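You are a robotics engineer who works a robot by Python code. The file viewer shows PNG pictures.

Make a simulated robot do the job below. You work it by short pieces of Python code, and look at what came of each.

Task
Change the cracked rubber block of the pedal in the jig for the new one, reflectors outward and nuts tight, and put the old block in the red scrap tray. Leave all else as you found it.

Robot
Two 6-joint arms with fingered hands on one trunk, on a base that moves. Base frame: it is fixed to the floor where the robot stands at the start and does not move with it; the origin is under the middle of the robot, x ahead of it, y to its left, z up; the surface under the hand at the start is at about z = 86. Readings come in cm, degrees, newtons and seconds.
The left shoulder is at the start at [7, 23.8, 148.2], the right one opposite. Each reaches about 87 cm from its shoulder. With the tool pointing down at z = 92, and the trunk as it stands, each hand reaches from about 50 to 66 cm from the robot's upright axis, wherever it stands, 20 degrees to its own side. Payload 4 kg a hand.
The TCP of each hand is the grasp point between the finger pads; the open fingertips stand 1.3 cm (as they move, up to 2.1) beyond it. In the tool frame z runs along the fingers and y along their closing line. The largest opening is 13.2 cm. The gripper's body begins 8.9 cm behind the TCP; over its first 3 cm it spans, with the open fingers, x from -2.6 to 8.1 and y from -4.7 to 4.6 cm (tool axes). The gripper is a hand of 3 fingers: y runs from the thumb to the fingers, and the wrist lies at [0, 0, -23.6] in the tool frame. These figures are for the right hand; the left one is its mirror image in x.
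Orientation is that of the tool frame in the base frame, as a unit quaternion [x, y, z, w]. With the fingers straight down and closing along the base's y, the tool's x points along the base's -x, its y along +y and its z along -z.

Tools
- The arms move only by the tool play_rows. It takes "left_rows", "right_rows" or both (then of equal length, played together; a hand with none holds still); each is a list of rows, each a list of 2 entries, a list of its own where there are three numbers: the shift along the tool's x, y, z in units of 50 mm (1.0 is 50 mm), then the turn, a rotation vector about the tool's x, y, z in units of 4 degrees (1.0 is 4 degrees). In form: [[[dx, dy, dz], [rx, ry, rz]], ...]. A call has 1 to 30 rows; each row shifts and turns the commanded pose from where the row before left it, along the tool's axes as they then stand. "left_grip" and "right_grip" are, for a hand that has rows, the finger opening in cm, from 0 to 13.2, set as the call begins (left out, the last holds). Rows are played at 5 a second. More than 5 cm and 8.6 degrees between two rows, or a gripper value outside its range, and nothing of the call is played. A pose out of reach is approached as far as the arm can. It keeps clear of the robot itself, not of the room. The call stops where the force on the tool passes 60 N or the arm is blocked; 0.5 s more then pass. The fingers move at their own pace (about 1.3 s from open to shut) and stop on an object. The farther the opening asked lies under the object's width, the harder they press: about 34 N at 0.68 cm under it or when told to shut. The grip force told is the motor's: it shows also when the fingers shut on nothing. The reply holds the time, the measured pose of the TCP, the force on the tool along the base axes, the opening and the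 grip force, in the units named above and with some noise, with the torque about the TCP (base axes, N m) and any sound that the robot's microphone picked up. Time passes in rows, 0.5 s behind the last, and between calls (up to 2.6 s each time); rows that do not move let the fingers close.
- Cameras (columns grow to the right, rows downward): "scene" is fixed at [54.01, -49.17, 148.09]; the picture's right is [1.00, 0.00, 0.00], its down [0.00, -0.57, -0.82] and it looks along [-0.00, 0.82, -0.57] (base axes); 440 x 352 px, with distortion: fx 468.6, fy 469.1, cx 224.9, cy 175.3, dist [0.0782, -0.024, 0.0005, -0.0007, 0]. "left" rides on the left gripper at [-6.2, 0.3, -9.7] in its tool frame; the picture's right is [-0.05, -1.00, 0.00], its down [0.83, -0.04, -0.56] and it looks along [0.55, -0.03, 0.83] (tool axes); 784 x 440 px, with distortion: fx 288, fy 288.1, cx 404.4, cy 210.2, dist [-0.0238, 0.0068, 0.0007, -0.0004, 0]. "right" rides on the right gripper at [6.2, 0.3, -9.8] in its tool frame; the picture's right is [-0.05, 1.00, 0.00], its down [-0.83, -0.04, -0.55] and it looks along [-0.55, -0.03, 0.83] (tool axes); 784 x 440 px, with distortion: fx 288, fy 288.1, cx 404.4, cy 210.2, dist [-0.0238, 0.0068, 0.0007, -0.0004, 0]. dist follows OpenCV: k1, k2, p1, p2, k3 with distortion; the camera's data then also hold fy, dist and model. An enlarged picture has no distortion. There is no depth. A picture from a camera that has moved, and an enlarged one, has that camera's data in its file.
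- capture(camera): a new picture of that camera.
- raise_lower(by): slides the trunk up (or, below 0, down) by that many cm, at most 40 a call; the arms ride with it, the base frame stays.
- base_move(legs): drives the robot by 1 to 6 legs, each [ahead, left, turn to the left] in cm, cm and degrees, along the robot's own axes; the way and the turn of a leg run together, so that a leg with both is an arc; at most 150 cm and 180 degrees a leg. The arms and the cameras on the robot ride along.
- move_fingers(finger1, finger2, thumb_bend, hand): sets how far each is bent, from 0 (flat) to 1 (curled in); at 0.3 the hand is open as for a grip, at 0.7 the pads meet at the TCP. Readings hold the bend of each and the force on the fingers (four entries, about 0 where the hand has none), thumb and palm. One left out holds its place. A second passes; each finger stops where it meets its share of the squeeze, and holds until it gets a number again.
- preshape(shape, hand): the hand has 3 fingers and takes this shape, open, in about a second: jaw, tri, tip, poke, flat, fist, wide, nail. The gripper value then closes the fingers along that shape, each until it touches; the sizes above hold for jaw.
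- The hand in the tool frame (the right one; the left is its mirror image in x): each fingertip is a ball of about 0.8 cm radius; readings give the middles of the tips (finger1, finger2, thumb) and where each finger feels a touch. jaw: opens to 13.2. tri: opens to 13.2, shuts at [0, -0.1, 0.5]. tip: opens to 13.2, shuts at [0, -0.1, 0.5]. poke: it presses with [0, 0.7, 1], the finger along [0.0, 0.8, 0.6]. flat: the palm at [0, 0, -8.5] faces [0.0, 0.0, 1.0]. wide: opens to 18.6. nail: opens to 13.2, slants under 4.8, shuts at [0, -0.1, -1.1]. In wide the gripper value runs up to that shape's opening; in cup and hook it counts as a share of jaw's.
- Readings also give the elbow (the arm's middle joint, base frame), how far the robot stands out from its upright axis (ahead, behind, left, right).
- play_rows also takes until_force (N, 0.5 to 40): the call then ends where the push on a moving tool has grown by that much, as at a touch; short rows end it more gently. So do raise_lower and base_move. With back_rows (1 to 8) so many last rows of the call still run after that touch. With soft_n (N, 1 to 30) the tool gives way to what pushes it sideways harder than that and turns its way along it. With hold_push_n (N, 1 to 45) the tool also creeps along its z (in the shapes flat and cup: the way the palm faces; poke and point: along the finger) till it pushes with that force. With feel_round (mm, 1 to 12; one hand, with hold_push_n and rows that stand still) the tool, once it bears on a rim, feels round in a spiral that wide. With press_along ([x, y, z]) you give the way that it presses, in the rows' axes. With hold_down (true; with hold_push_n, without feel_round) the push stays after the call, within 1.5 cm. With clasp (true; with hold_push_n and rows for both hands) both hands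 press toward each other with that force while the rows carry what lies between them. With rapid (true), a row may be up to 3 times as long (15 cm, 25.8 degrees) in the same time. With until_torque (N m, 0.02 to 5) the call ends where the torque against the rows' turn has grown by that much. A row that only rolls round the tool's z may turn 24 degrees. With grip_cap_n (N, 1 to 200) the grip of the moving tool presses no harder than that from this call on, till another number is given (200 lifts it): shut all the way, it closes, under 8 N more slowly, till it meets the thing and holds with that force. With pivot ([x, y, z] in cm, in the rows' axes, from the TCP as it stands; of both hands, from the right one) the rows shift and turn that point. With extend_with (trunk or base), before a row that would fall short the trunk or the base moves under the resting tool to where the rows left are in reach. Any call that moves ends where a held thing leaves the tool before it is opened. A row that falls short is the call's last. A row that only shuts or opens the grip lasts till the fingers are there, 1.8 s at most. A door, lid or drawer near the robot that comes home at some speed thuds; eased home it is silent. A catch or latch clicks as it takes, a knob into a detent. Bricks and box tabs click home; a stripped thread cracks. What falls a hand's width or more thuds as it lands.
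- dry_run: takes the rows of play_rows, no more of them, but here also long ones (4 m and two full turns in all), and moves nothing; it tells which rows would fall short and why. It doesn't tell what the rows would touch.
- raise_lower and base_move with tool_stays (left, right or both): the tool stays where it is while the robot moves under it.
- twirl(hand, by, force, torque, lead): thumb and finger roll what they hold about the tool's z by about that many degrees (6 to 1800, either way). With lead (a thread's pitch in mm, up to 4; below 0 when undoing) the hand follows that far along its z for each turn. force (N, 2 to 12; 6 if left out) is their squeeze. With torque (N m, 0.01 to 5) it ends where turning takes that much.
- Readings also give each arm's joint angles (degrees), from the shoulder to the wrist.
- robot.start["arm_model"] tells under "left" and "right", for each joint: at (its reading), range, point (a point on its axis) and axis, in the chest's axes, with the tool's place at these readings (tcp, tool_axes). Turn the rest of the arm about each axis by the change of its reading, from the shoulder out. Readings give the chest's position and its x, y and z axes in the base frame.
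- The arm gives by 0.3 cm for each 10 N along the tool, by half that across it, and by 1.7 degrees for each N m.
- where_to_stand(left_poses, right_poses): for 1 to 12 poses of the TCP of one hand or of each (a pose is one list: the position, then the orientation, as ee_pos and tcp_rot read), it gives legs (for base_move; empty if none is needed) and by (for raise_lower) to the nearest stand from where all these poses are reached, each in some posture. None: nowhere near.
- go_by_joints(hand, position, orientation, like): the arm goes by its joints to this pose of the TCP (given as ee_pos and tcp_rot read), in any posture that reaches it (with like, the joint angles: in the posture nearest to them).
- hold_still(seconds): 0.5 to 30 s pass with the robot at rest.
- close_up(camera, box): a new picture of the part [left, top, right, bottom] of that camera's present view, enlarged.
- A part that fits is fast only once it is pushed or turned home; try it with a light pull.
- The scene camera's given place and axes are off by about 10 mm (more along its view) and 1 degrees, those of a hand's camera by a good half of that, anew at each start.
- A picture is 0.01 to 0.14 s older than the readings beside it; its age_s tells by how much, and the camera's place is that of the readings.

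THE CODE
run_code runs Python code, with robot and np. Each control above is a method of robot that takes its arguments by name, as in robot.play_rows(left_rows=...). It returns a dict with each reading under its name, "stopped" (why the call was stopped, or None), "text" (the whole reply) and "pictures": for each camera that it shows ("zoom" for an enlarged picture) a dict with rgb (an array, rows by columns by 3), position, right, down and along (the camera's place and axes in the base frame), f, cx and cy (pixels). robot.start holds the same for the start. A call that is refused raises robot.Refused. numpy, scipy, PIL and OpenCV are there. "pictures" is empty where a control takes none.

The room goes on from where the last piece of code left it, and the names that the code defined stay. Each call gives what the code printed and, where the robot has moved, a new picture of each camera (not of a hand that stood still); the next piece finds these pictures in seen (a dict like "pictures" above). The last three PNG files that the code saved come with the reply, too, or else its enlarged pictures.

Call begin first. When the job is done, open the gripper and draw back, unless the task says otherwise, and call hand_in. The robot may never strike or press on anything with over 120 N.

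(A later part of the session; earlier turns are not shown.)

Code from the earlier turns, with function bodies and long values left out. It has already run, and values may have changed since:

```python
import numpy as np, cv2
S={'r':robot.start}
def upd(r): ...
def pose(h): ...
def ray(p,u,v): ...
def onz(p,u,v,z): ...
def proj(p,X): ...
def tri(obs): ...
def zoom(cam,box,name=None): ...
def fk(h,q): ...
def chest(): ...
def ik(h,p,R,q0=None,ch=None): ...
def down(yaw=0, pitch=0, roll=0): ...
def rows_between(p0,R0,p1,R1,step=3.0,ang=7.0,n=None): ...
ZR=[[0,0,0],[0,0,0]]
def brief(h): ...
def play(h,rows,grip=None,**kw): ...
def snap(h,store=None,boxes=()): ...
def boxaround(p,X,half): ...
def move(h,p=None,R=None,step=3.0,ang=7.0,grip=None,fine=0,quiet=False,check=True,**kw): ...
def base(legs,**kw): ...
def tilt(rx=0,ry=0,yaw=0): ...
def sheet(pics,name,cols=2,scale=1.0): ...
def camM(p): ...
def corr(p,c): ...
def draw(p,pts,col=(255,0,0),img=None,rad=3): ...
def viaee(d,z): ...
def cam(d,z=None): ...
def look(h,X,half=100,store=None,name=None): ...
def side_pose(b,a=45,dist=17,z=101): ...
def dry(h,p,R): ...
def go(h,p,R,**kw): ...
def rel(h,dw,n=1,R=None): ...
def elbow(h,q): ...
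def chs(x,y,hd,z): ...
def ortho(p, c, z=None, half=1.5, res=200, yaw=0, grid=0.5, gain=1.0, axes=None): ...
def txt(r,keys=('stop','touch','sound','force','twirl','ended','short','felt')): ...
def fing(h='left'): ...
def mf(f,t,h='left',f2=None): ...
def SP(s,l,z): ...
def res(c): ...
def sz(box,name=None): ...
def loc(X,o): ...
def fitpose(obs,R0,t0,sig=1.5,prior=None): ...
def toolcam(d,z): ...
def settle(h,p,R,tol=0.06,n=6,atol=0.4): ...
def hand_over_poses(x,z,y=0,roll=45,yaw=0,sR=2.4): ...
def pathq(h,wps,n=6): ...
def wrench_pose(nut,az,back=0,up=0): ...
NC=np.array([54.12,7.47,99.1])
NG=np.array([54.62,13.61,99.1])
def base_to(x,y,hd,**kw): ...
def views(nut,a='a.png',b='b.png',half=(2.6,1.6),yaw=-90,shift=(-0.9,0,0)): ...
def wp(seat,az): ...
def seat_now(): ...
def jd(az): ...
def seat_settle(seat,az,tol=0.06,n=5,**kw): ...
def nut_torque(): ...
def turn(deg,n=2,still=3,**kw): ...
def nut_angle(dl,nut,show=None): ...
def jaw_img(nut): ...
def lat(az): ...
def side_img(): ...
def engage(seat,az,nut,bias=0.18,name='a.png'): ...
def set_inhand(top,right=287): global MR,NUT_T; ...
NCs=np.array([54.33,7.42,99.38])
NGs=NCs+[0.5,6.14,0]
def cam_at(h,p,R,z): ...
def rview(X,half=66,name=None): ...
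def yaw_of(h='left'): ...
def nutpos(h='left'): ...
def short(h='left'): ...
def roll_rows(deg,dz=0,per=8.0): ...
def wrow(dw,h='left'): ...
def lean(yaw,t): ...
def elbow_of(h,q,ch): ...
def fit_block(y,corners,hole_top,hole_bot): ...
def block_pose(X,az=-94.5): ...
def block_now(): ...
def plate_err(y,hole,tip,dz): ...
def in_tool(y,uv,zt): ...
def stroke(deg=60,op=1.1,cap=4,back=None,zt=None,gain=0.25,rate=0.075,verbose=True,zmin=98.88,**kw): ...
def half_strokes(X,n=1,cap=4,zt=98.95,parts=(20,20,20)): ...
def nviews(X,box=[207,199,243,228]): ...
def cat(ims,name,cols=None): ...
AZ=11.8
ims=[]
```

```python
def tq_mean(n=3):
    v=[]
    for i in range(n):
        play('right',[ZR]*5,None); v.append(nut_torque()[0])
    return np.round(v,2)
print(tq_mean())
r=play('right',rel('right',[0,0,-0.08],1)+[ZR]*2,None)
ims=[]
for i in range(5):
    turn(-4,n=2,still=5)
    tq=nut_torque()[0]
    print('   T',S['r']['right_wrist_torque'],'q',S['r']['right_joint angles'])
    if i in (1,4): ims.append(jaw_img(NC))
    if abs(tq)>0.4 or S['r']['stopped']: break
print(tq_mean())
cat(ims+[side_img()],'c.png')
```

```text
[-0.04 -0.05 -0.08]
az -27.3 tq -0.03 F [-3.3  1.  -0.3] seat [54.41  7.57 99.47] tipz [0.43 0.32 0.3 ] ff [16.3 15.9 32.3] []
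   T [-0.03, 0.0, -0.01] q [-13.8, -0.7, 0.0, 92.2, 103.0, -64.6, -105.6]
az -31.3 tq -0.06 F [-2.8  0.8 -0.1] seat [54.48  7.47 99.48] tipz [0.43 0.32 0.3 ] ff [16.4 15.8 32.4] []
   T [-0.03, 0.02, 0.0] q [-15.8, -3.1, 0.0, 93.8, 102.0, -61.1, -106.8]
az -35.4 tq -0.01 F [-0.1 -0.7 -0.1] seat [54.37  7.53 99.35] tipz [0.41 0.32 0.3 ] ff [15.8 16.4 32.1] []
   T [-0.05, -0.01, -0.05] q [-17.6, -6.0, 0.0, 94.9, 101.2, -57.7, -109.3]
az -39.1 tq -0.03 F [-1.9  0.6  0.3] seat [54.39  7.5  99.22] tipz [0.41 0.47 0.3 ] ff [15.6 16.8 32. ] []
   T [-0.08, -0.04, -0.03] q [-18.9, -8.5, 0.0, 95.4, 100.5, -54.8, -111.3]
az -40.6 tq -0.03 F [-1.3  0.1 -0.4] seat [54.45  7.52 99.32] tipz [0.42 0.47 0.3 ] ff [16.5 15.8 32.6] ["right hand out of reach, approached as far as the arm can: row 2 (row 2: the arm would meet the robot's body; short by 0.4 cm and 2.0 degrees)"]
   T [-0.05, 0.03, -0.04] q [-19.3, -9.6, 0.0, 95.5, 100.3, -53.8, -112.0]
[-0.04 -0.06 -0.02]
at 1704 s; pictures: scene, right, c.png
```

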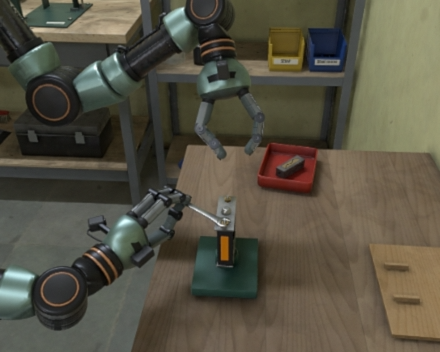

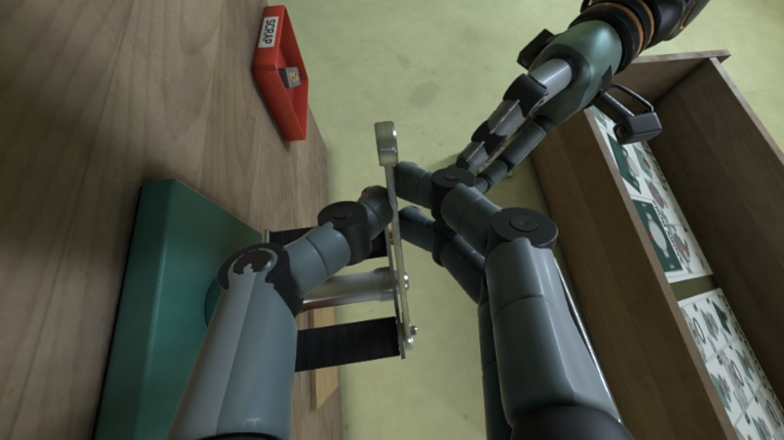

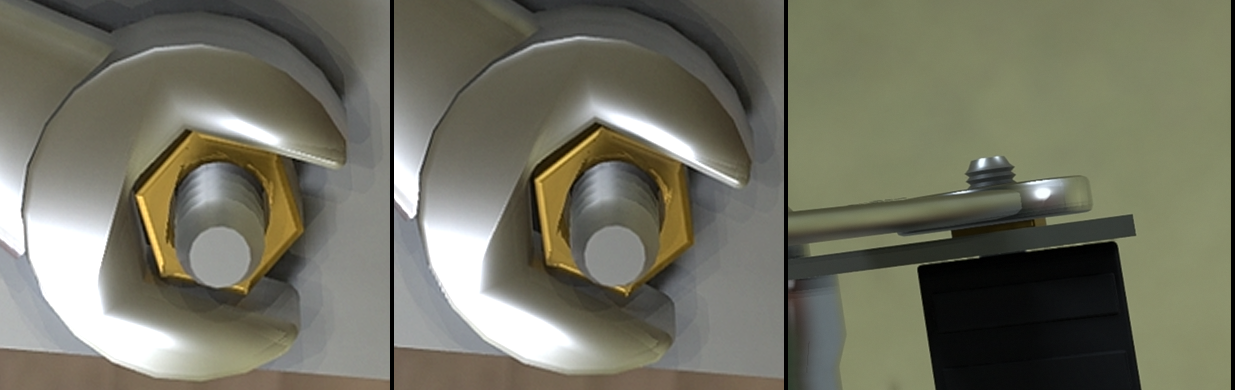

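```python
def disengage(back=3.0):
    turn(back,n=1,still=1)
    s,az=seat_now()
    r=play('right',rel('right',list(-jd(az)*1.9+[0,0,0.1]),8)+[ZR],None,until_force=8)
    r=play('right',rel('right',[0,0,0.6],2)+[ZR],None)
    print('off',np.round(seat_now()[0],2),round(seat_now()[1],1),r['stopped'])
disengage()
im=jaw_img(NC); cat([im,side_img()],'c.png')
for by in (17,19,21):
    ch=chs(1.8,by,0.5,137.6)
    print(by,[(az,np.round(ik('right',*wp(NCs,az),q0=S['r']['right_joint angles'],ch=ch)[0][[1,5]]).tolist()) for az in (16,13,10,-45,-50,-55)])
    for P,t in [((57,22,107),(-40,-10,-90)),((58,24,107),(-45,-10,-90)),((60,22,106),(-50,-10,-100)),((57,20,106),(-55,-10,-90))]:
        q,e=ik('left',np.array(P,float),tilt(*t),q0=S['r']['left_joint angles'],ch=ch); print('    ',P,t,np.round(q),round(e,2))
```

```text
az -37.7 tq -0.01 F [-0.5  0.  -0.6] seat [54.38  7.48 99.27] tipz [0.42 0.47 0.3 ] ff [17.1 14.9 32.4] []
off [ 52.7    8.3  100.18] -37.4 None
17 [(16, [13.0, -115.0]), (13, [13.0, -112.0]), (10, [13.0, -108.0]), (-45, [-7.0, -50.0]), (-50, [-11.0, -46.0]), (-55, [-15.0, -43.0])]
     (57, 22, 107) (-40, -10, -90) [  25.   -7.    0.   97.   34. -107.   17.] 0.0
     (58, 24, 107) (-45, -10, -90) [  26.   -1.    0.   94.   45. -102.   17.] 0.0
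     (60, 22, 106) (-50, -10, -100) [ 28.  -2.   0.  86.  48. -97.   4.] 0.0
     (57, 20, 106) (-55, -10, -90) [ 22.  -3.   0.  92.  52. -96.  15.] 0.0
19 [(16, [15.0, -115.0]), (13, [15.0, -113.0]), (10, [15.0, -109.0]), (-45, [-3.0, -49.0]), (-50, [-7.0, -45.0]), (-55, [-12.0, -42.0])]
     (57, 22, 107) (-40, -10, -90) [  25.  -11.    0.   96.   30. -106.   16.] 0.0
     (58, 24, 107) (-45, -10, -90) [  26.   -4.    0.   93.   42. -103.   17.] 0.0
     (60, 22, 106) (-50, -10, -100) [ 28.  -5.   0.  86.  45. -97.   4.] 0.0
     (57, 20, 106) (-55, -10, -90) [ 22.  -7.   0.  91.  48. -96.  15.] 0.0
21 [(16, [17.0, -115.0]), (13, [17.0, -115.0]), (10, [17.0, -111.0]), (-45, [0.0, -49.0]), (-50, [-4.0, -45.0]), (-55, [-8.0, -41.0])]
     (57, 22, 107) (-40, -10, -90) [  25.  -15.    0.   96.   27. -106.   15.] 0.0
     (58, 24, 107) (-45, -10, -90) [  26.   -8.    0.   93.   38. -102.   16.] 0.0
     (60, 22, 106) (-50, -10, -100) [ 28.  -8.   0.  85.  42. -96.   4.] 0.0
     (57, 20, 106) (-55, -10, -90) [ 22. -10.   0.  91.  45. -95.  14.] 0.0
at 1708 s; pictures: scene, right, c.png
```

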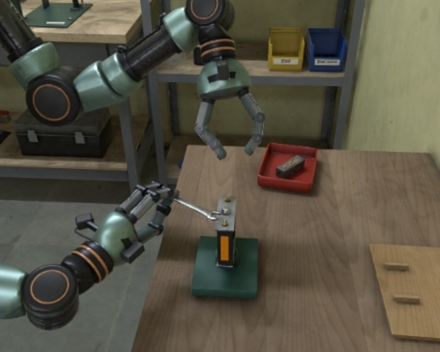

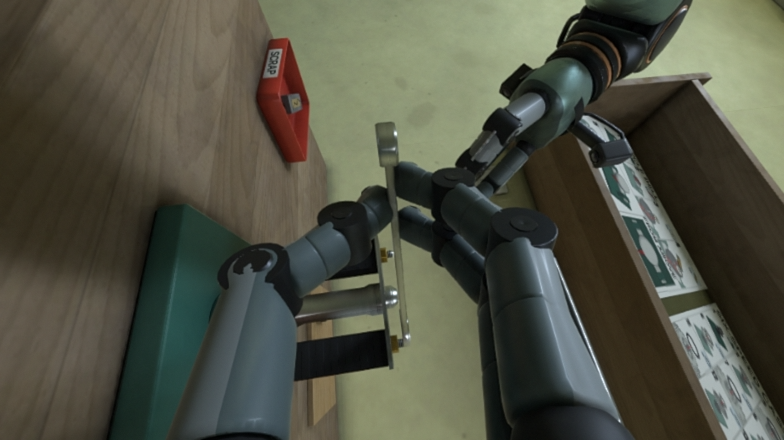

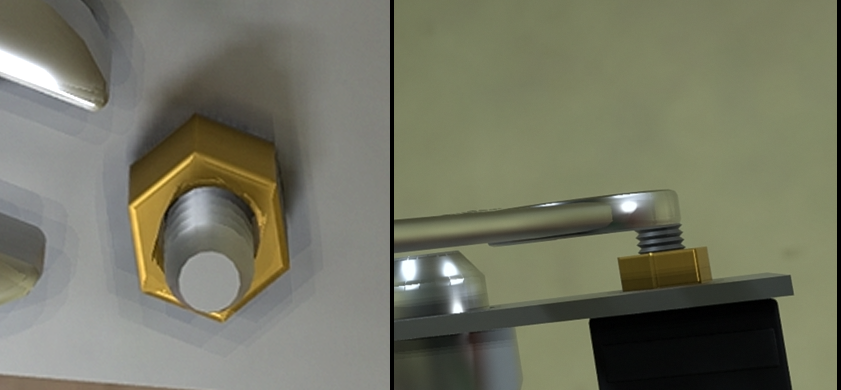

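```python
r=play('right',rel('right',[-1.5,0,2.5],3)+[ZR],None)
go('left',np.array([58,19,107.0]),tilt(-47,-10,-90),step=2,ang=6)
base_to(1.8,19,0.5)
go('left',np.array([58,22,106.0]),tilt(-47,-10,-90),step=2,ang=6)
AZ=-36
s0=np.array(NCs)-jd(AZ)*2.2+[0,0,2.0]
go('right',*wp(s0,AZ),step=1.5,ang=5)
seat_settle(np.array(NCs)-jd(AZ)*1.7+[0,0,0.25],AZ,tol=0.1,n=4)
views(NC)
```

```text
left p [ 57.99  19.24 107.08] z [ 0.153 -0.723 -0.674] y [0.986 0.069 0.15 ] F [-0.4, -0.1, 0.0] T [0.02, -0.01, -0.02] w 3.21 g 0.1 q [25.7, -2.9, 0.0, 93.7, 44.9, -101.8, 17.3] stop None
base [2.26, 19.4, 0.7] None [2.33, 19.13, 137.61]
left p [ 58.    21.98 105.95] z [ 0.156 -0.731 -0.664] y [0.985 0.069 0.156] F [0.1, -0.3, 0.7] T [-0.02, -0.02, 0.0] w 3.21 g 0.1 q [24.3, -6.8, 0.0, 93.0, 41.0, -100.0, 15.4] stop None
right p [ 44.18  13.35 101.42] z [0.588 0.8   0.121] y [-0.057 -0.107  0.993] F [0.1, 0.0, -0.3] T [0.04, 0.0, -0.01] w 0.02 g 33.7 q [-22.6, 2.0, 0.0, 102.7, 107.7, -55.2, -106.3] stop None
seat [52.81  8.11 99.58] -36.3 F [0.9, -1.0, -1.1]
at 1719 s; pictures: scene, right, left, a.png, b.png
```

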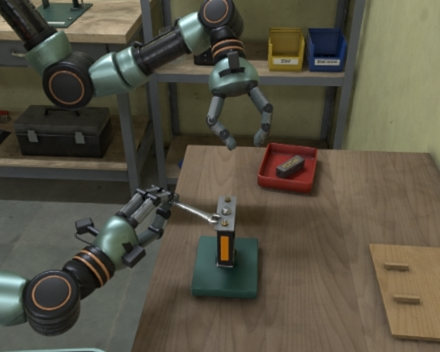

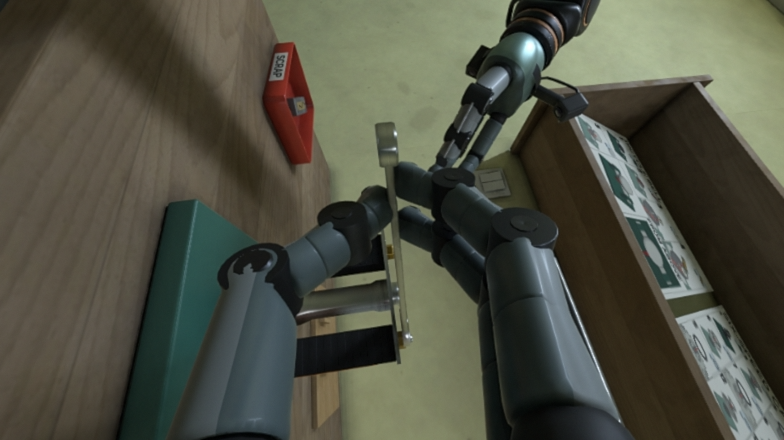

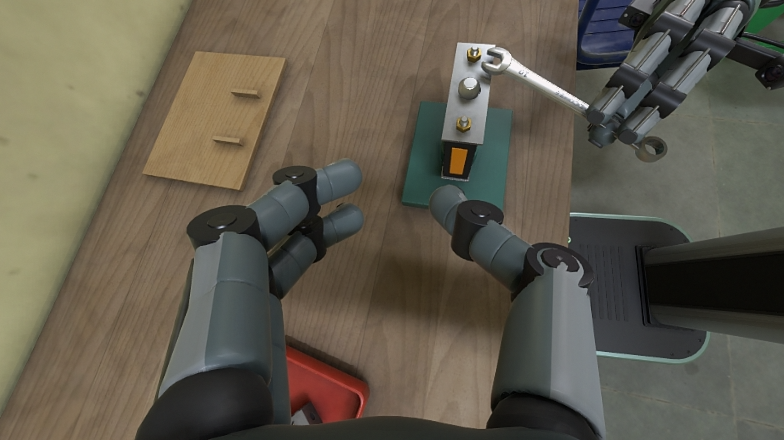

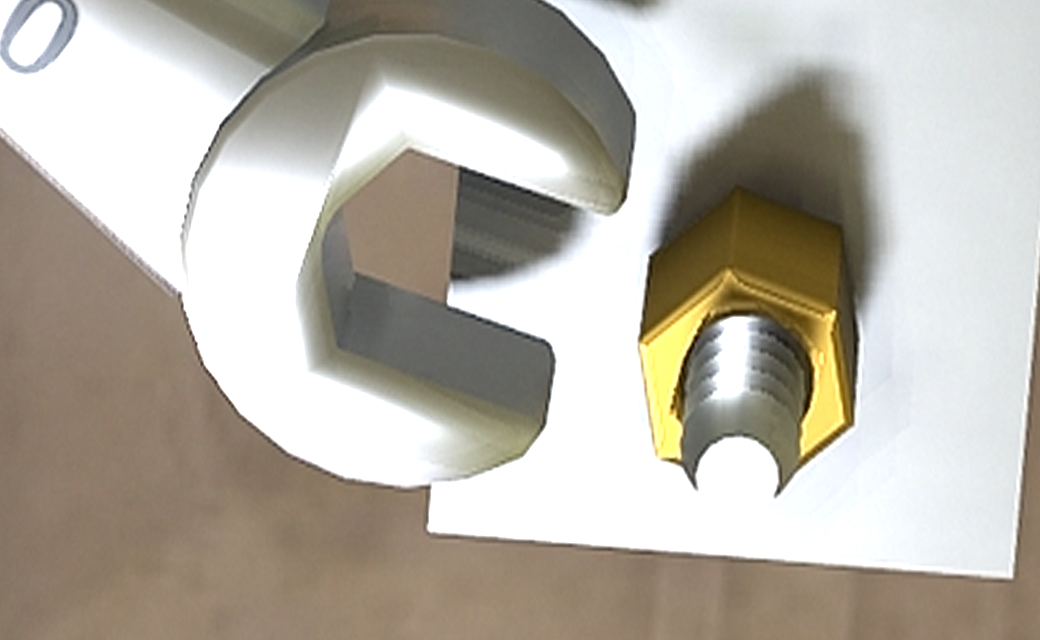

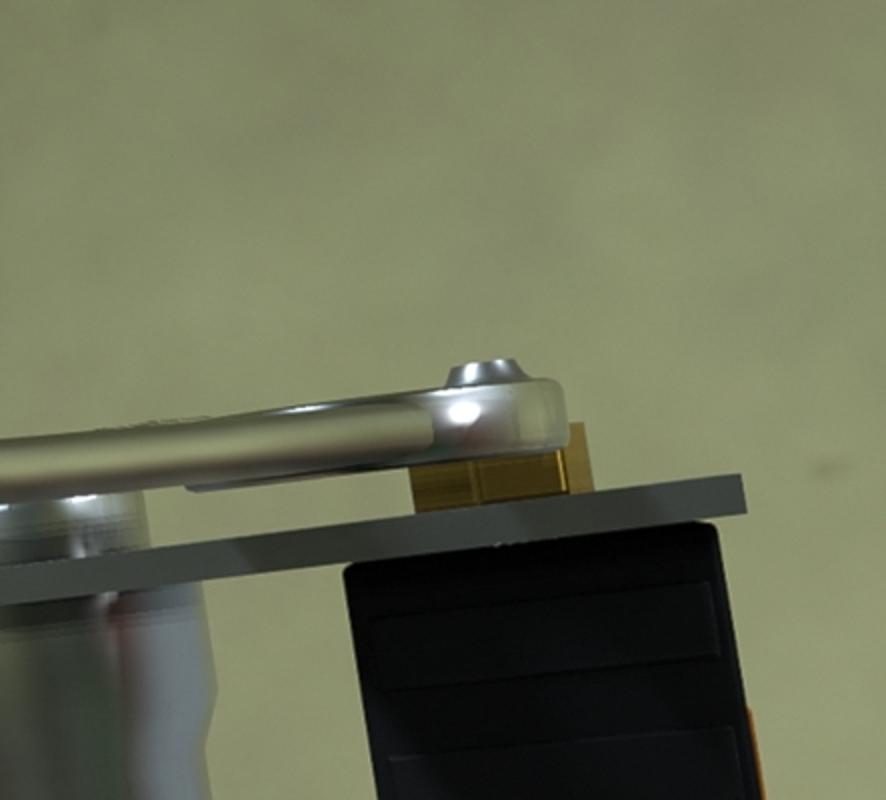

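```python
engage(np.array(NCs),AZ,NC,bias=-0.07,name='c.png')
print(seat_now())
```

```text
seat [52.85  7.91 99.76] -36.3 F [0.4, 0.8, 0.3]
seat [52.91  7.9  99.31] -36.4 F [-0.5, 0.0, -0.2]
STOPPED stopped in row 16 (right hand): the force on the tool changed by as much as was asked; the commanded pose now lies on the row's line, as far along as the tool got
rem -0.14 lat 0.08
(array([54.49531664,  7.44662818, 99.25961295]), np.float64(-35.79260164859718))
at 1726 s; pictures: scene, right, c.png
```

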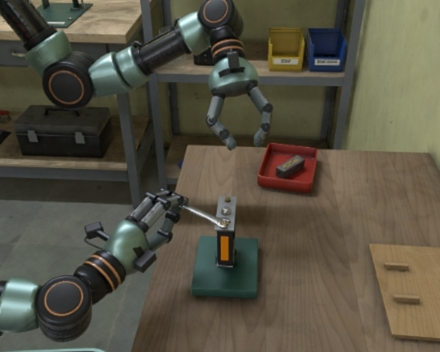

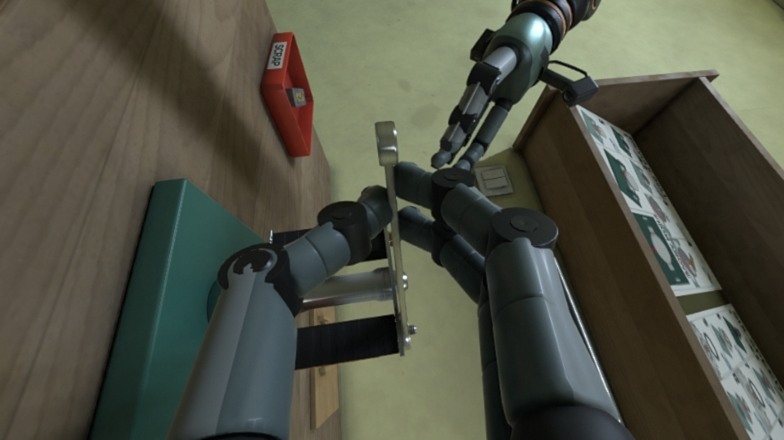

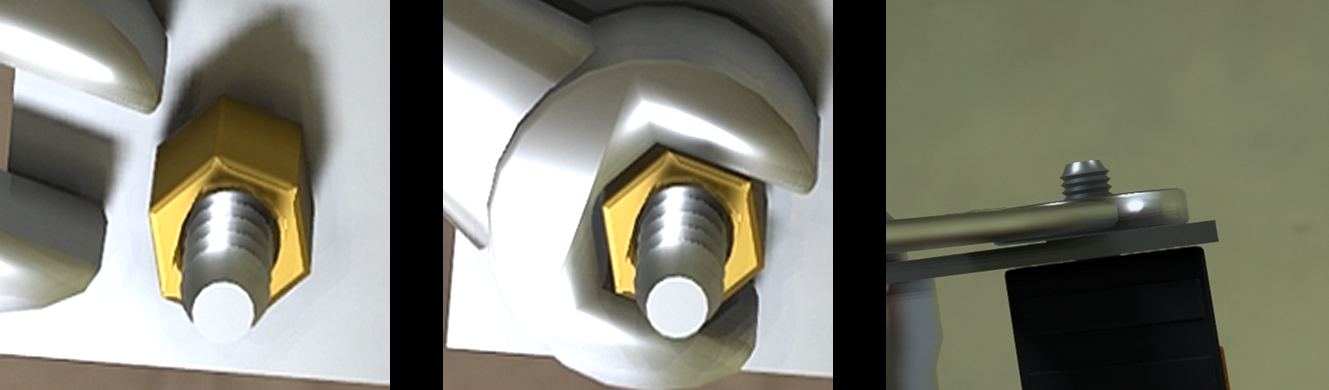

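```python
ims=[]
for i in range(4):
    turn(-4,n=2,still=5)
    tq=nut_torque()[0]
    if abs(tq)>0.35 or S['r']['stopped']: break
print(tq_mean(2),S['r']['right_joint angles'])
cat([jaw_img(NC),side_img()],'c.png')
```

```text
az -39.9 tq 0.02 F [-1.3  0.7 -0.2] seat [54.42  7.4  99.44] tipz [0.33 0.49 0.3 ] ff [17.  16.2 33.5] []
az -44.0 tq -0.05 F [-1.4  0.2 -0.3] seat [54.31  7.49 99.34] tipz [0.33 0.49 0.3 ] ff [17.3 15.9 33.5] []
az -47.7 tq -0.07 F [-1.2 -0.1  0.4] seat [54.3   7.56 99.28] tipz [0.33 0.49 0.3 ] ff [16.7 16.6 33.6] []
az -52.0 tq -0.03 F [-0.9 -0.  -0.2] seat [54.29  7.42 99.3 ] tipz [0.33 0.49 0.3 ] ff [17.2 16.2 33.6] []
[-0.08 -0.07] [-22.9, -9.1, 0.0, 98.5, 107.7, -44.1, -118.1]
at 1735 s; pictures: scene, right, c.png
```

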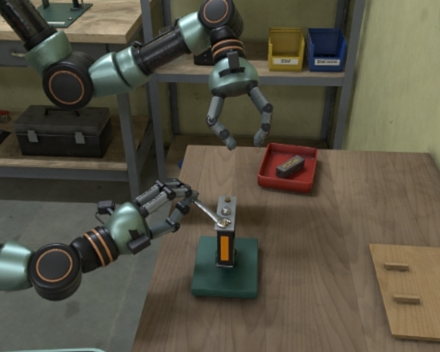

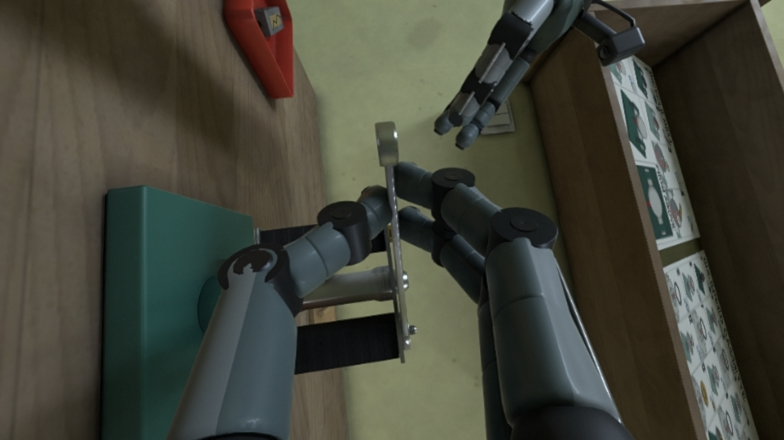

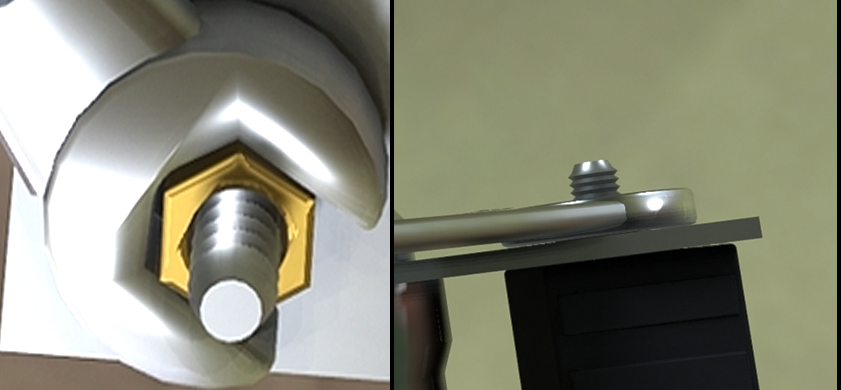

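```python
def swing(seat,AZ):
    s,az=seat_now()
    n=int(abs(AZ-az)/12)+1
    for k in range(1,n+1):
        a=az+(AZ-az)*k/n
        if go('right',*wp(np.array(seat)-jd(a)*2.0+[0,0,0.8],a),step=2.5,ang=7,quiet=True) is False: pass
disengage(4)
AZ=12.5
swing(NCs,AZ)
seat_settle(np.array(NCs)-jd(AZ)*1.7+[0,0,0.25],AZ,tol=0.1,n=4)
print(S['r']['right_joint angles'])
views(NC)
```

```text
az -48.0 tq -0.02 F [-0.3 -0.1 -0.4] seat [54.32  7.33 99.42] tipz [0.33 0.49 0.3 ] ff [17.3 15.9 33.4] []
off [ 52.73   8.44 100.09] -47.9 None
seat [52.71  6.6  99.57] 12.4 F [-0.2, 0.0, -0.8]
[13.2, 16.5, 0.0, 59.3, 107.7, -111.8, -104.4]
at 1748 s; pictures: scene, right, a.png, b.png
```

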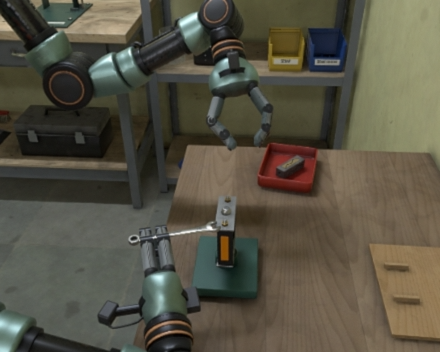

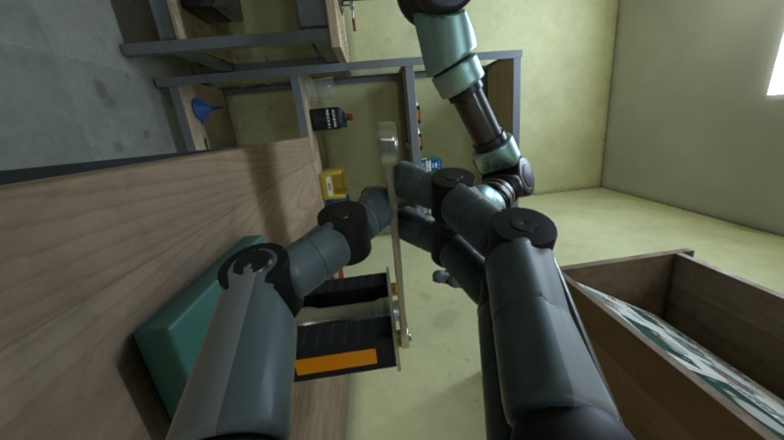

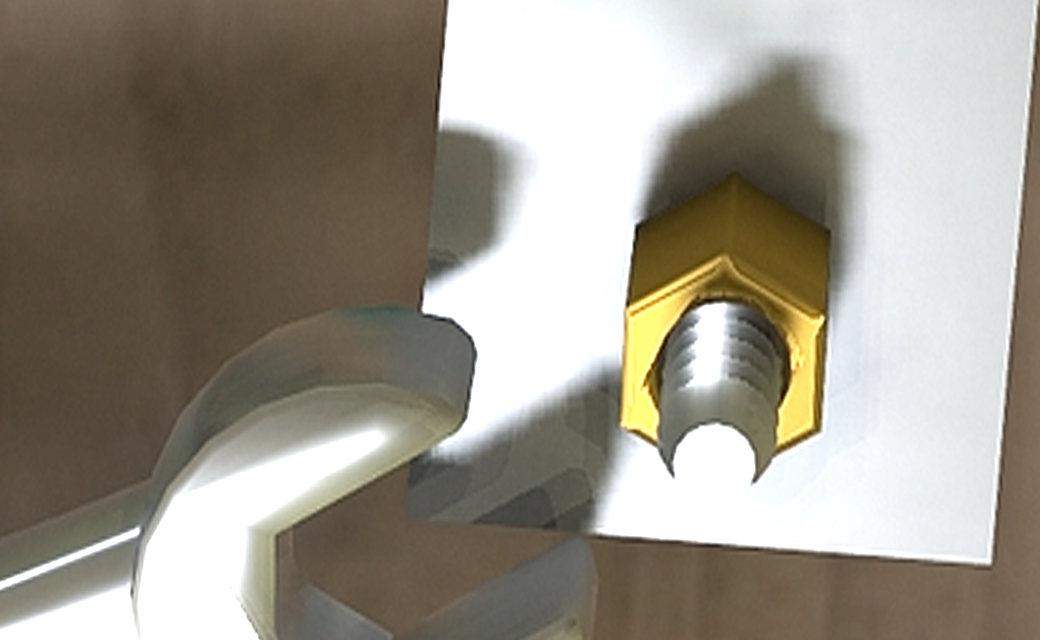

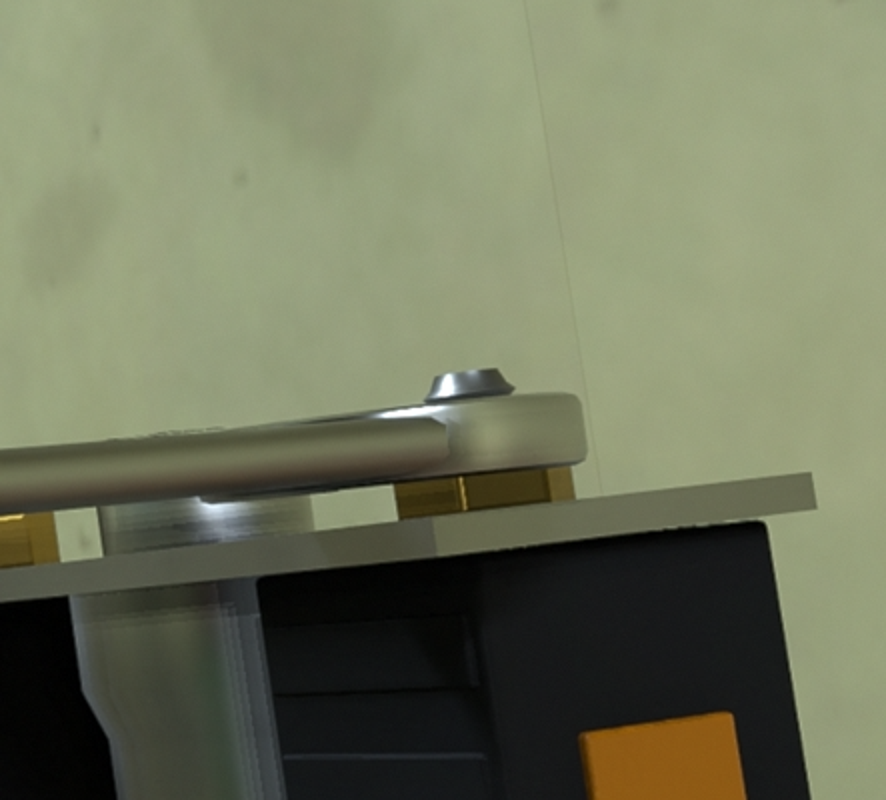

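```python
def pull_stroke(nut,az_end=-52,lim=0.3,step=6,zs=99.35):
    log=[]
    while True:
        s,az=seat_now()
        if az-az_end<1: break
        if s[2]>zs+0.15: play('right',rel('right',[0,0,-0.08],1),None)
        turn(-min(step,az-az_end),n=3,still=5)
        tq=nut_torque()[0]; log.append((round(seat_now()[1],1),round(tq,2)))
        if abs(tq)>lim or S['r']['stopped'] or 'out of reach' in S['r']['text'] or 'sound' in S['r']['text']: break
        if abs(tq)>lim*0.55: step=min(step,3)
    return log
engage(np.array(NCs),AZ,NC,bias=0.02,name='c.png')
s,az=seat_now(); rem=np.dot(np.array(NCs)-s,jd(az)); print(rem)
if rem<0.1:
    pull_stroke(NC)
    cat([jaw_img(NC),side_img()],'b.png')
```

```text
seat [52.87  6.63 99.75] 12.4 F [0.2, 0.4, -0.2]
seat [53.03  6.84 99.49] 12.4 F [0.2, 0.5, 0.2]
rem -0.26 lat 0.34
-0.25319760594161006
az 6.6 tq -0.02 F [ 2.2 -0.5 -0.6] seat [54.4   7.68 99.6 ] tipz [0.31 0.49 0.3 ] ff [16.4 15.9 32.9] []
az 0.3 tq -0.04 F [-0.5 -1.  -0.1] seat [54.28  7.64 99.36] tipz [0.31 0.49 0.3 ] ff [15.8 16.7 32.7] []
az -5.8 tq -0.04 F [-0.4 -0.8 -0.4] seat [54.33  7.74 99.51] tipz [0.31 0.49 0.3 ] ff [16.6 15.9 32.8] []
az -11.7 tq -0.09 F [ 2.8 -1.5  0.2] seat [54.33  7.62 99.38] tipz [0.47 0.49 0.3 ] ff [15.6 17.2 32.6] []
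az -17.5 tq -0.09 F [ 1.4 -1.3 -0. ] seat [54.43  7.59 99.33] tipz [0.47 0.49 0.3 ] ff [15.8 17.  32.5] []
az -23.6 tq -0.06 F [ 0.2 -1.4  0. ] seat [54.41  7.68 99.28] tipz [0.47 0.49 0.3 ] ff [15.6 17.  32.6] []
az -29.6 tq -0.11 F [ 0.6 -2.   0.2] seat [54.22  7.64 99.23] tipz [0.47 0.49 0.3 ] ff [15.6 17.1 32.6] []
az -35.6 tq -0.13 F [ 1.2 -3.   0.1] seat [54.42  7.56 99.15] tipz [0.47 0.49 0.3 ] ff [15.5 17.2 32.6] []
az -41.9 tq -0.17 F [ 3.  -4.8  0.1] seat [54.33  7.52 99.22] tipz [0.47 0.49 0.3 ] ff [15.4 17.2 32.6] []
az -44.6 tq -0.15 F [ 3.5 -5.4  0.2] seat [54.4   7.52 99.19] tipz [0.47 0.49 0.3 ] ff [15.5 17.4 32.7] []
az -47.7 tq -0.13 F [ 2.3 -5.1  0.1] seat [54.37  7.52 99.22] tipz [0.42 0.49 0.3 ] ff [15.8 16.8 32.6] []
az -50.8 tq -0.14 F [ 2.1 -4.9 -0.2] seat [54.39  7.57 99.24] tipz [0.43 0.49 0.3 ] ff [15.6 17.1 32.7] []
az -52.2 tq -0.15 F [ 0.9 -4.2  0. ] seat [54.45  7.66 99.28] tipz [0.43 0.49 0.3 ] ff [15.5 17.3 32.8] []
at 1781 s; pictures: scene, right, c.png, b.png
```

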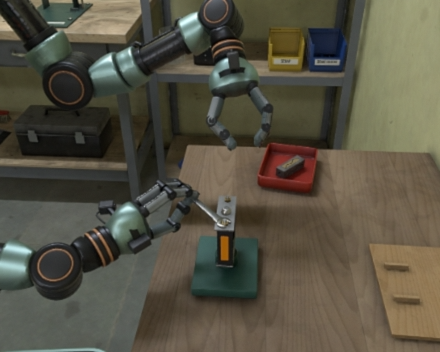

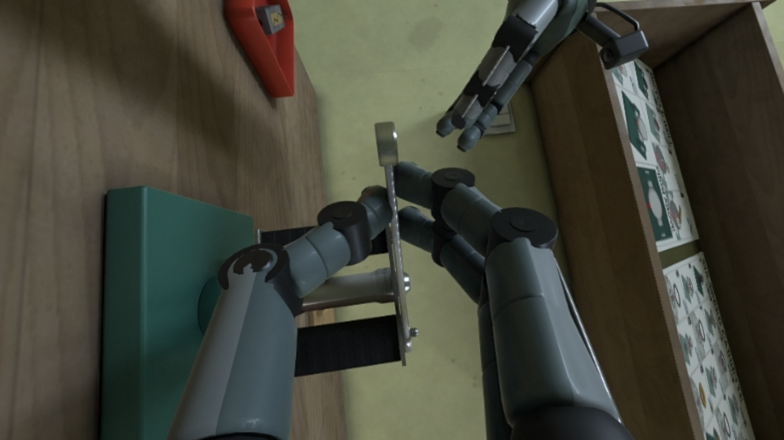

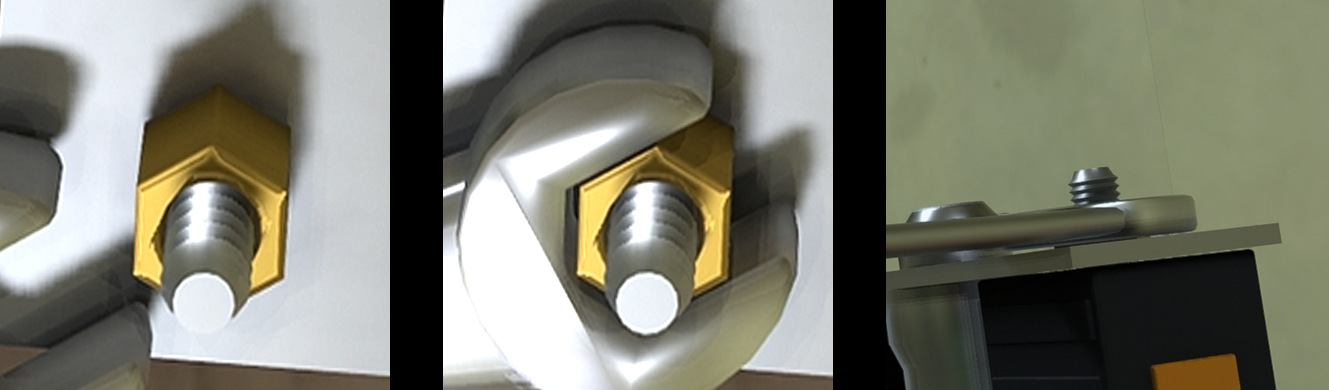

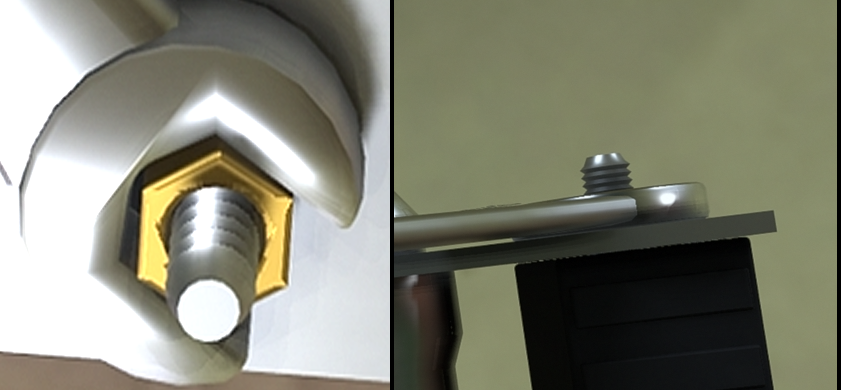

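```python
disengage(4)
AZ=13
swing(NCs,AZ)
seat_settle(np.array(NCs)-jd(AZ)*1.7+[0,0,0.25],AZ,tol=0.1,n=4)
views(NC)
```

```text
az -48.2 tq 0.01 F [ 0.  -0.8 -0.4] seat [54.43  7.77 99.15] tipz [0.43 0.49 0.3 ] ff [15.2 17.7 32.4] []
off [ 52.61   8.76 100.06] -48.1 None
seat [52.9   6.61 99.68] 13.2 F [-0.7, 0.1, -0.5]
at 1793 s; pictures: scene, right, a.png, b.png
```

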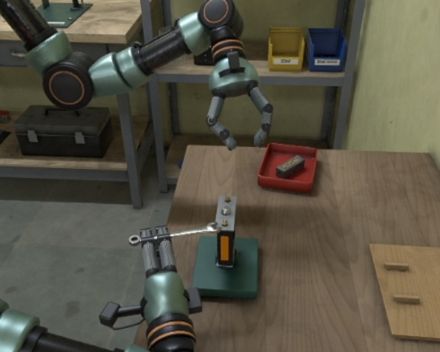

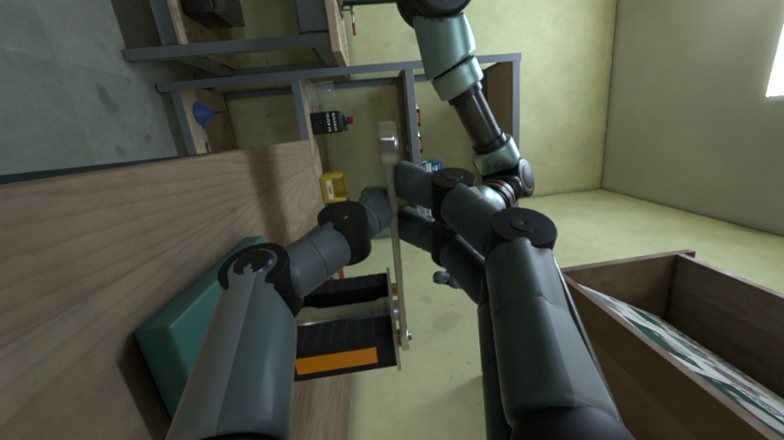

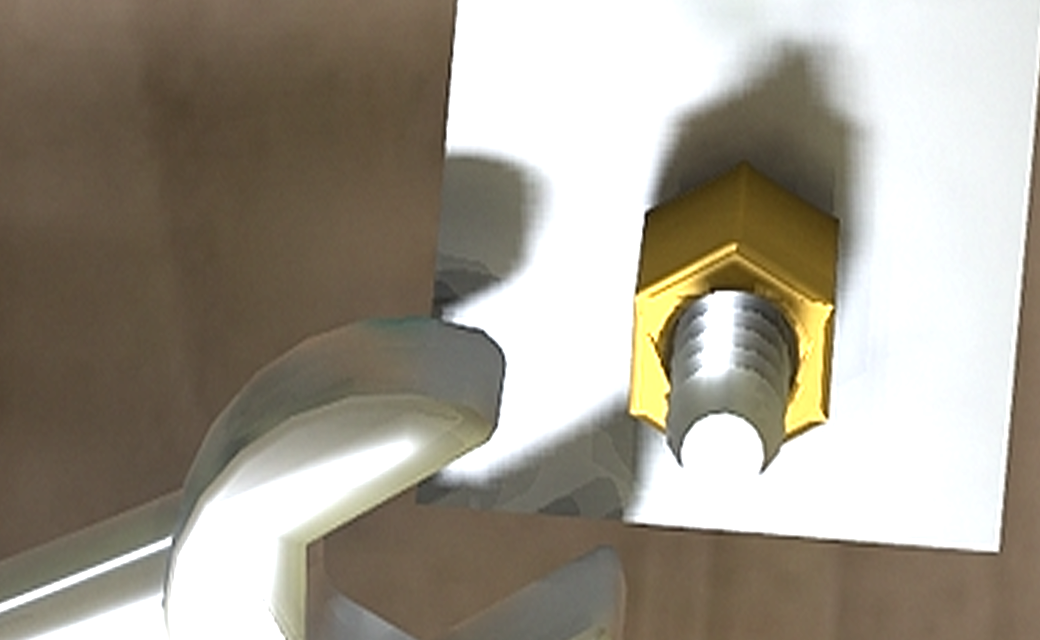

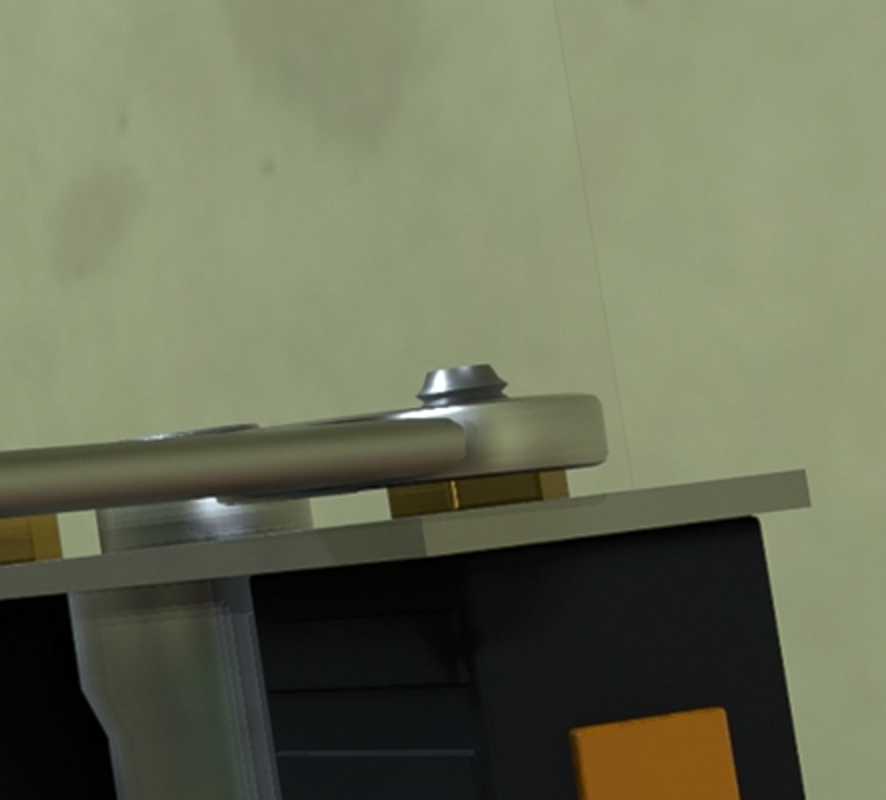

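```python
s_old=seat_now()[0]
set_inhand(197,303)
s,az=seat_now(); print(s_old,s,az)
target=s+lat(az)*0.14
bias=float(np.dot(target-np.array(NCs),lat(az))); print('bias',bias)
AZ=13
engage(np.array(NCs),AZ,NC,bias=bias,name='c.png')
s,az=seat_now(); rem=np.dot(np.array(NCs)-s,jd(az)); print(rem)
if rem<0.1:
    pull_stroke(NC,lim=0.45)
    cat([jaw_img(NC),side_img()],'b.png')
```

```text
pitch 0.7 yaw 1.8 [-9.69  0.05  0.22]
[52.8973099   6.62156521 99.68577043] [52.9562964   6.36883759 99.64716144] 11.631006441368811
bias -0.18389358326309668
seat [53.24  6.64 99.74] 13.0 F [0.2, 0.2, -0.6]
seat [53.    6.59 99.39] 12.9 F [-0.2, -0.4, 0.1]
STOPPED stopped in row 16 (right hand): the force on the tool changed by as much as was asked; the commanded pose now lies on the row's line, as far along as the tool got
rem 0.02 lat 0.02
0.01574778563396269
az 6.8 tq -0.05 F [-3.3 -1.2 -0.1] seat [54.36  7.4  99.19] tipz [0.47 0.49 0.3 ] ff [16.8 15.8 32.7] []
az 1.0 tq -0.13 F [-3.1 -1.8 -0.2] seat [54.4   7.38 99.15] tipz [0.47 0.49 0.3 ] ff [16.9 15.9 33.1] []
az -5.0 tq -0.18 F [-2.7 -1.2 -0.6] seat [54.3   7.31 99.26] tipz [0.47 0.49 0.3 ] ff [17.4 15.  32.9] []
az -10.9 tq -0.16 F [-5.6 -0.8 -0.4] seat [54.34  7.31 99.25] tipz [0.47 0.49 0.3 ] ff [17.1 15.5 32.8] []
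az -16.8 tq -0.15 F [-4.  -0.8 -0.7] seat [54.35  7.39 99.37] tipz [0.46 0.53 0.3 ] ff [16.1 15.  31.8] []
az -23.0 tq -0.19 F [-2.  -1.6 -0.5] seat [54.29  7.48 99.42] tipz [0.46 0.53 0.3 ] ff [15.8 15.3 31.6] []
az -29.0 tq -0.18 F [-0.9 -1.8 -0.4] seat [54.3   7.41 99.33] tipz [0.52 0.53 0.3 ] ff [15.8 15.2 31.7] []
az -35.1 tq -0.23 F [-2.4 -1.3 -0.2] seat [54.37  7.34 99.24] tipz [0.52 0.53 0.3 ] ff [15.9 15.3 31.6] []
az -40.9 tq -0.21 F [-1.7 -1.9 -0.4] seat [54.23  7.34 99.28] tipz [0.52 0.53 0.29] ff [15.9 15.6 31.7] []
az -46.9 tq -0.23 F [-2.  -1.7 -0.3] seat [54.3   7.38 99.31] tipz [0.33 0.39 0.31] ff [16.8 15.9 32.9] []
az -51.9 tq -0.20 F [-3.1 -0.4 -0.4] seat [54.15  7.38 99.24] tipz [0.33 0.39 0.31] ff [17.  15.7 33.1] []
at 1820 s; pictures: scene, right, c.png, b.png
```

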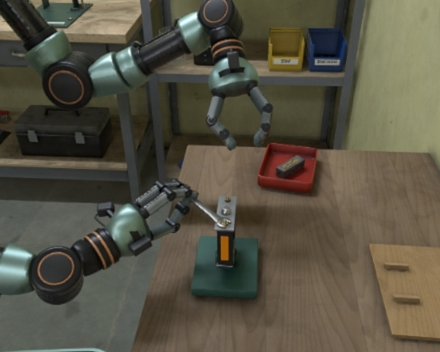

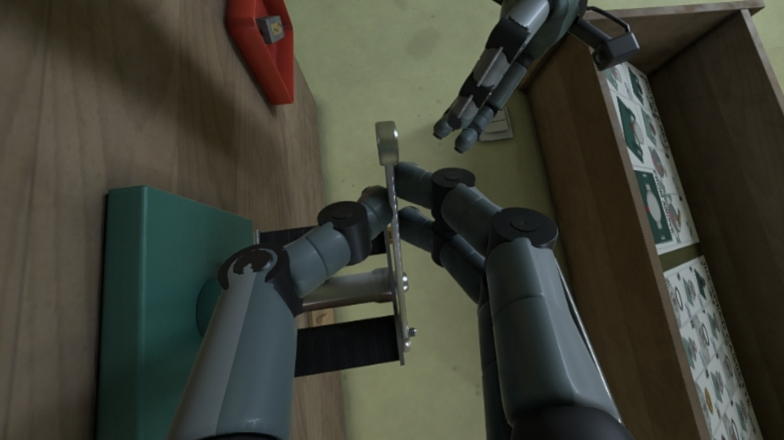

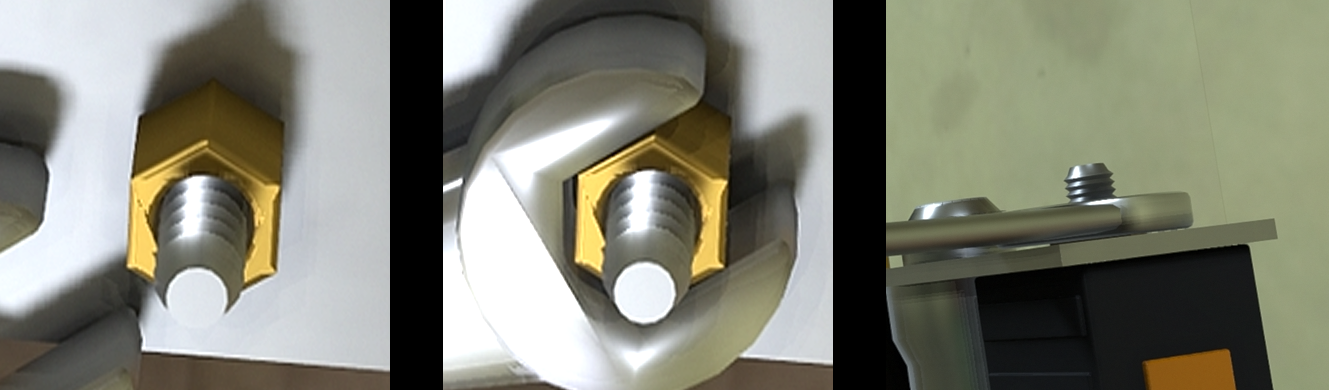

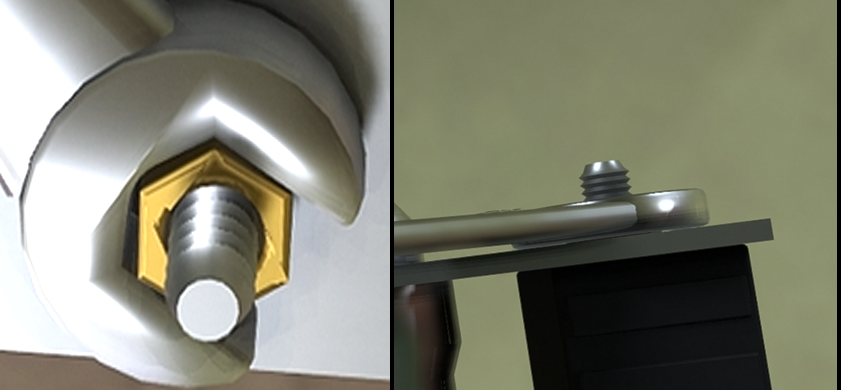

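```python
print([l for l in S['r']['text'].split('\n') if 'sound' in l or 'heard' in l])
disengage(4)
r=play('right',rel('right',[-1.0,0,2.2],3)+[ZR],None)
swing_z=2.5
s,az=seat_now()
for a in (-35,-22,-9,4,13.5):
    go('right',*wp(np.array(NCs)-jd(a)*2.5+[0,0,2.8],a),step=2.5,ang=7,quiet=True)
base_to(2.6,25.3,0.7)
AZ=13.5
print(seat_now())
go('right',*wp(np.array(NGs)-jd(AZ)*2.2+[0,0,1.5],AZ),step=1.5,ang=5)
seat_settle(np.array(NGs)-jd(AZ)*1.7+[0,0,0.25],AZ,tol=0.1,n=4)
print(S['r']['right_joint angles'])
views(NG)
```

```text
[]
az -48.2 tq -0.10 F [-0.7 -1.  -1.4] seat [54.36  7.46 99.49] tipz [0.39 0.39 0.31] ff [16.9 15.5 32.9] []
off [ 52.8    8.5  100.21] -48.1 None
base [2.25, 24.74, 0.8] None [2.66, 24.99, 137.65]
(array([ 52.43261501,  12.30302593, 102.10463481]), np.float64(13.683028128901563))
right p [ 43.53   9.81 100.89] z [-0.263  0.957  0.121] y [ 0.042 -0.114  0.993] F [0.6, 0.1, -1.6] T [0.0, 0.01, 0.02] w 0.05 g 34.0 q [13.9, 16.9, 0.0, 60.9, 108.3, -113.9, -101.8] stop None
seat [53.52 12.69 99.58] 13.7 F [-0.4, 0.6, 0.3]
[16.5, 15.9, 0.0, 54.9, 105.6, -115.0, -105.4]
at 1837 s; pictures: scene, right, left, a.png, b.png
```

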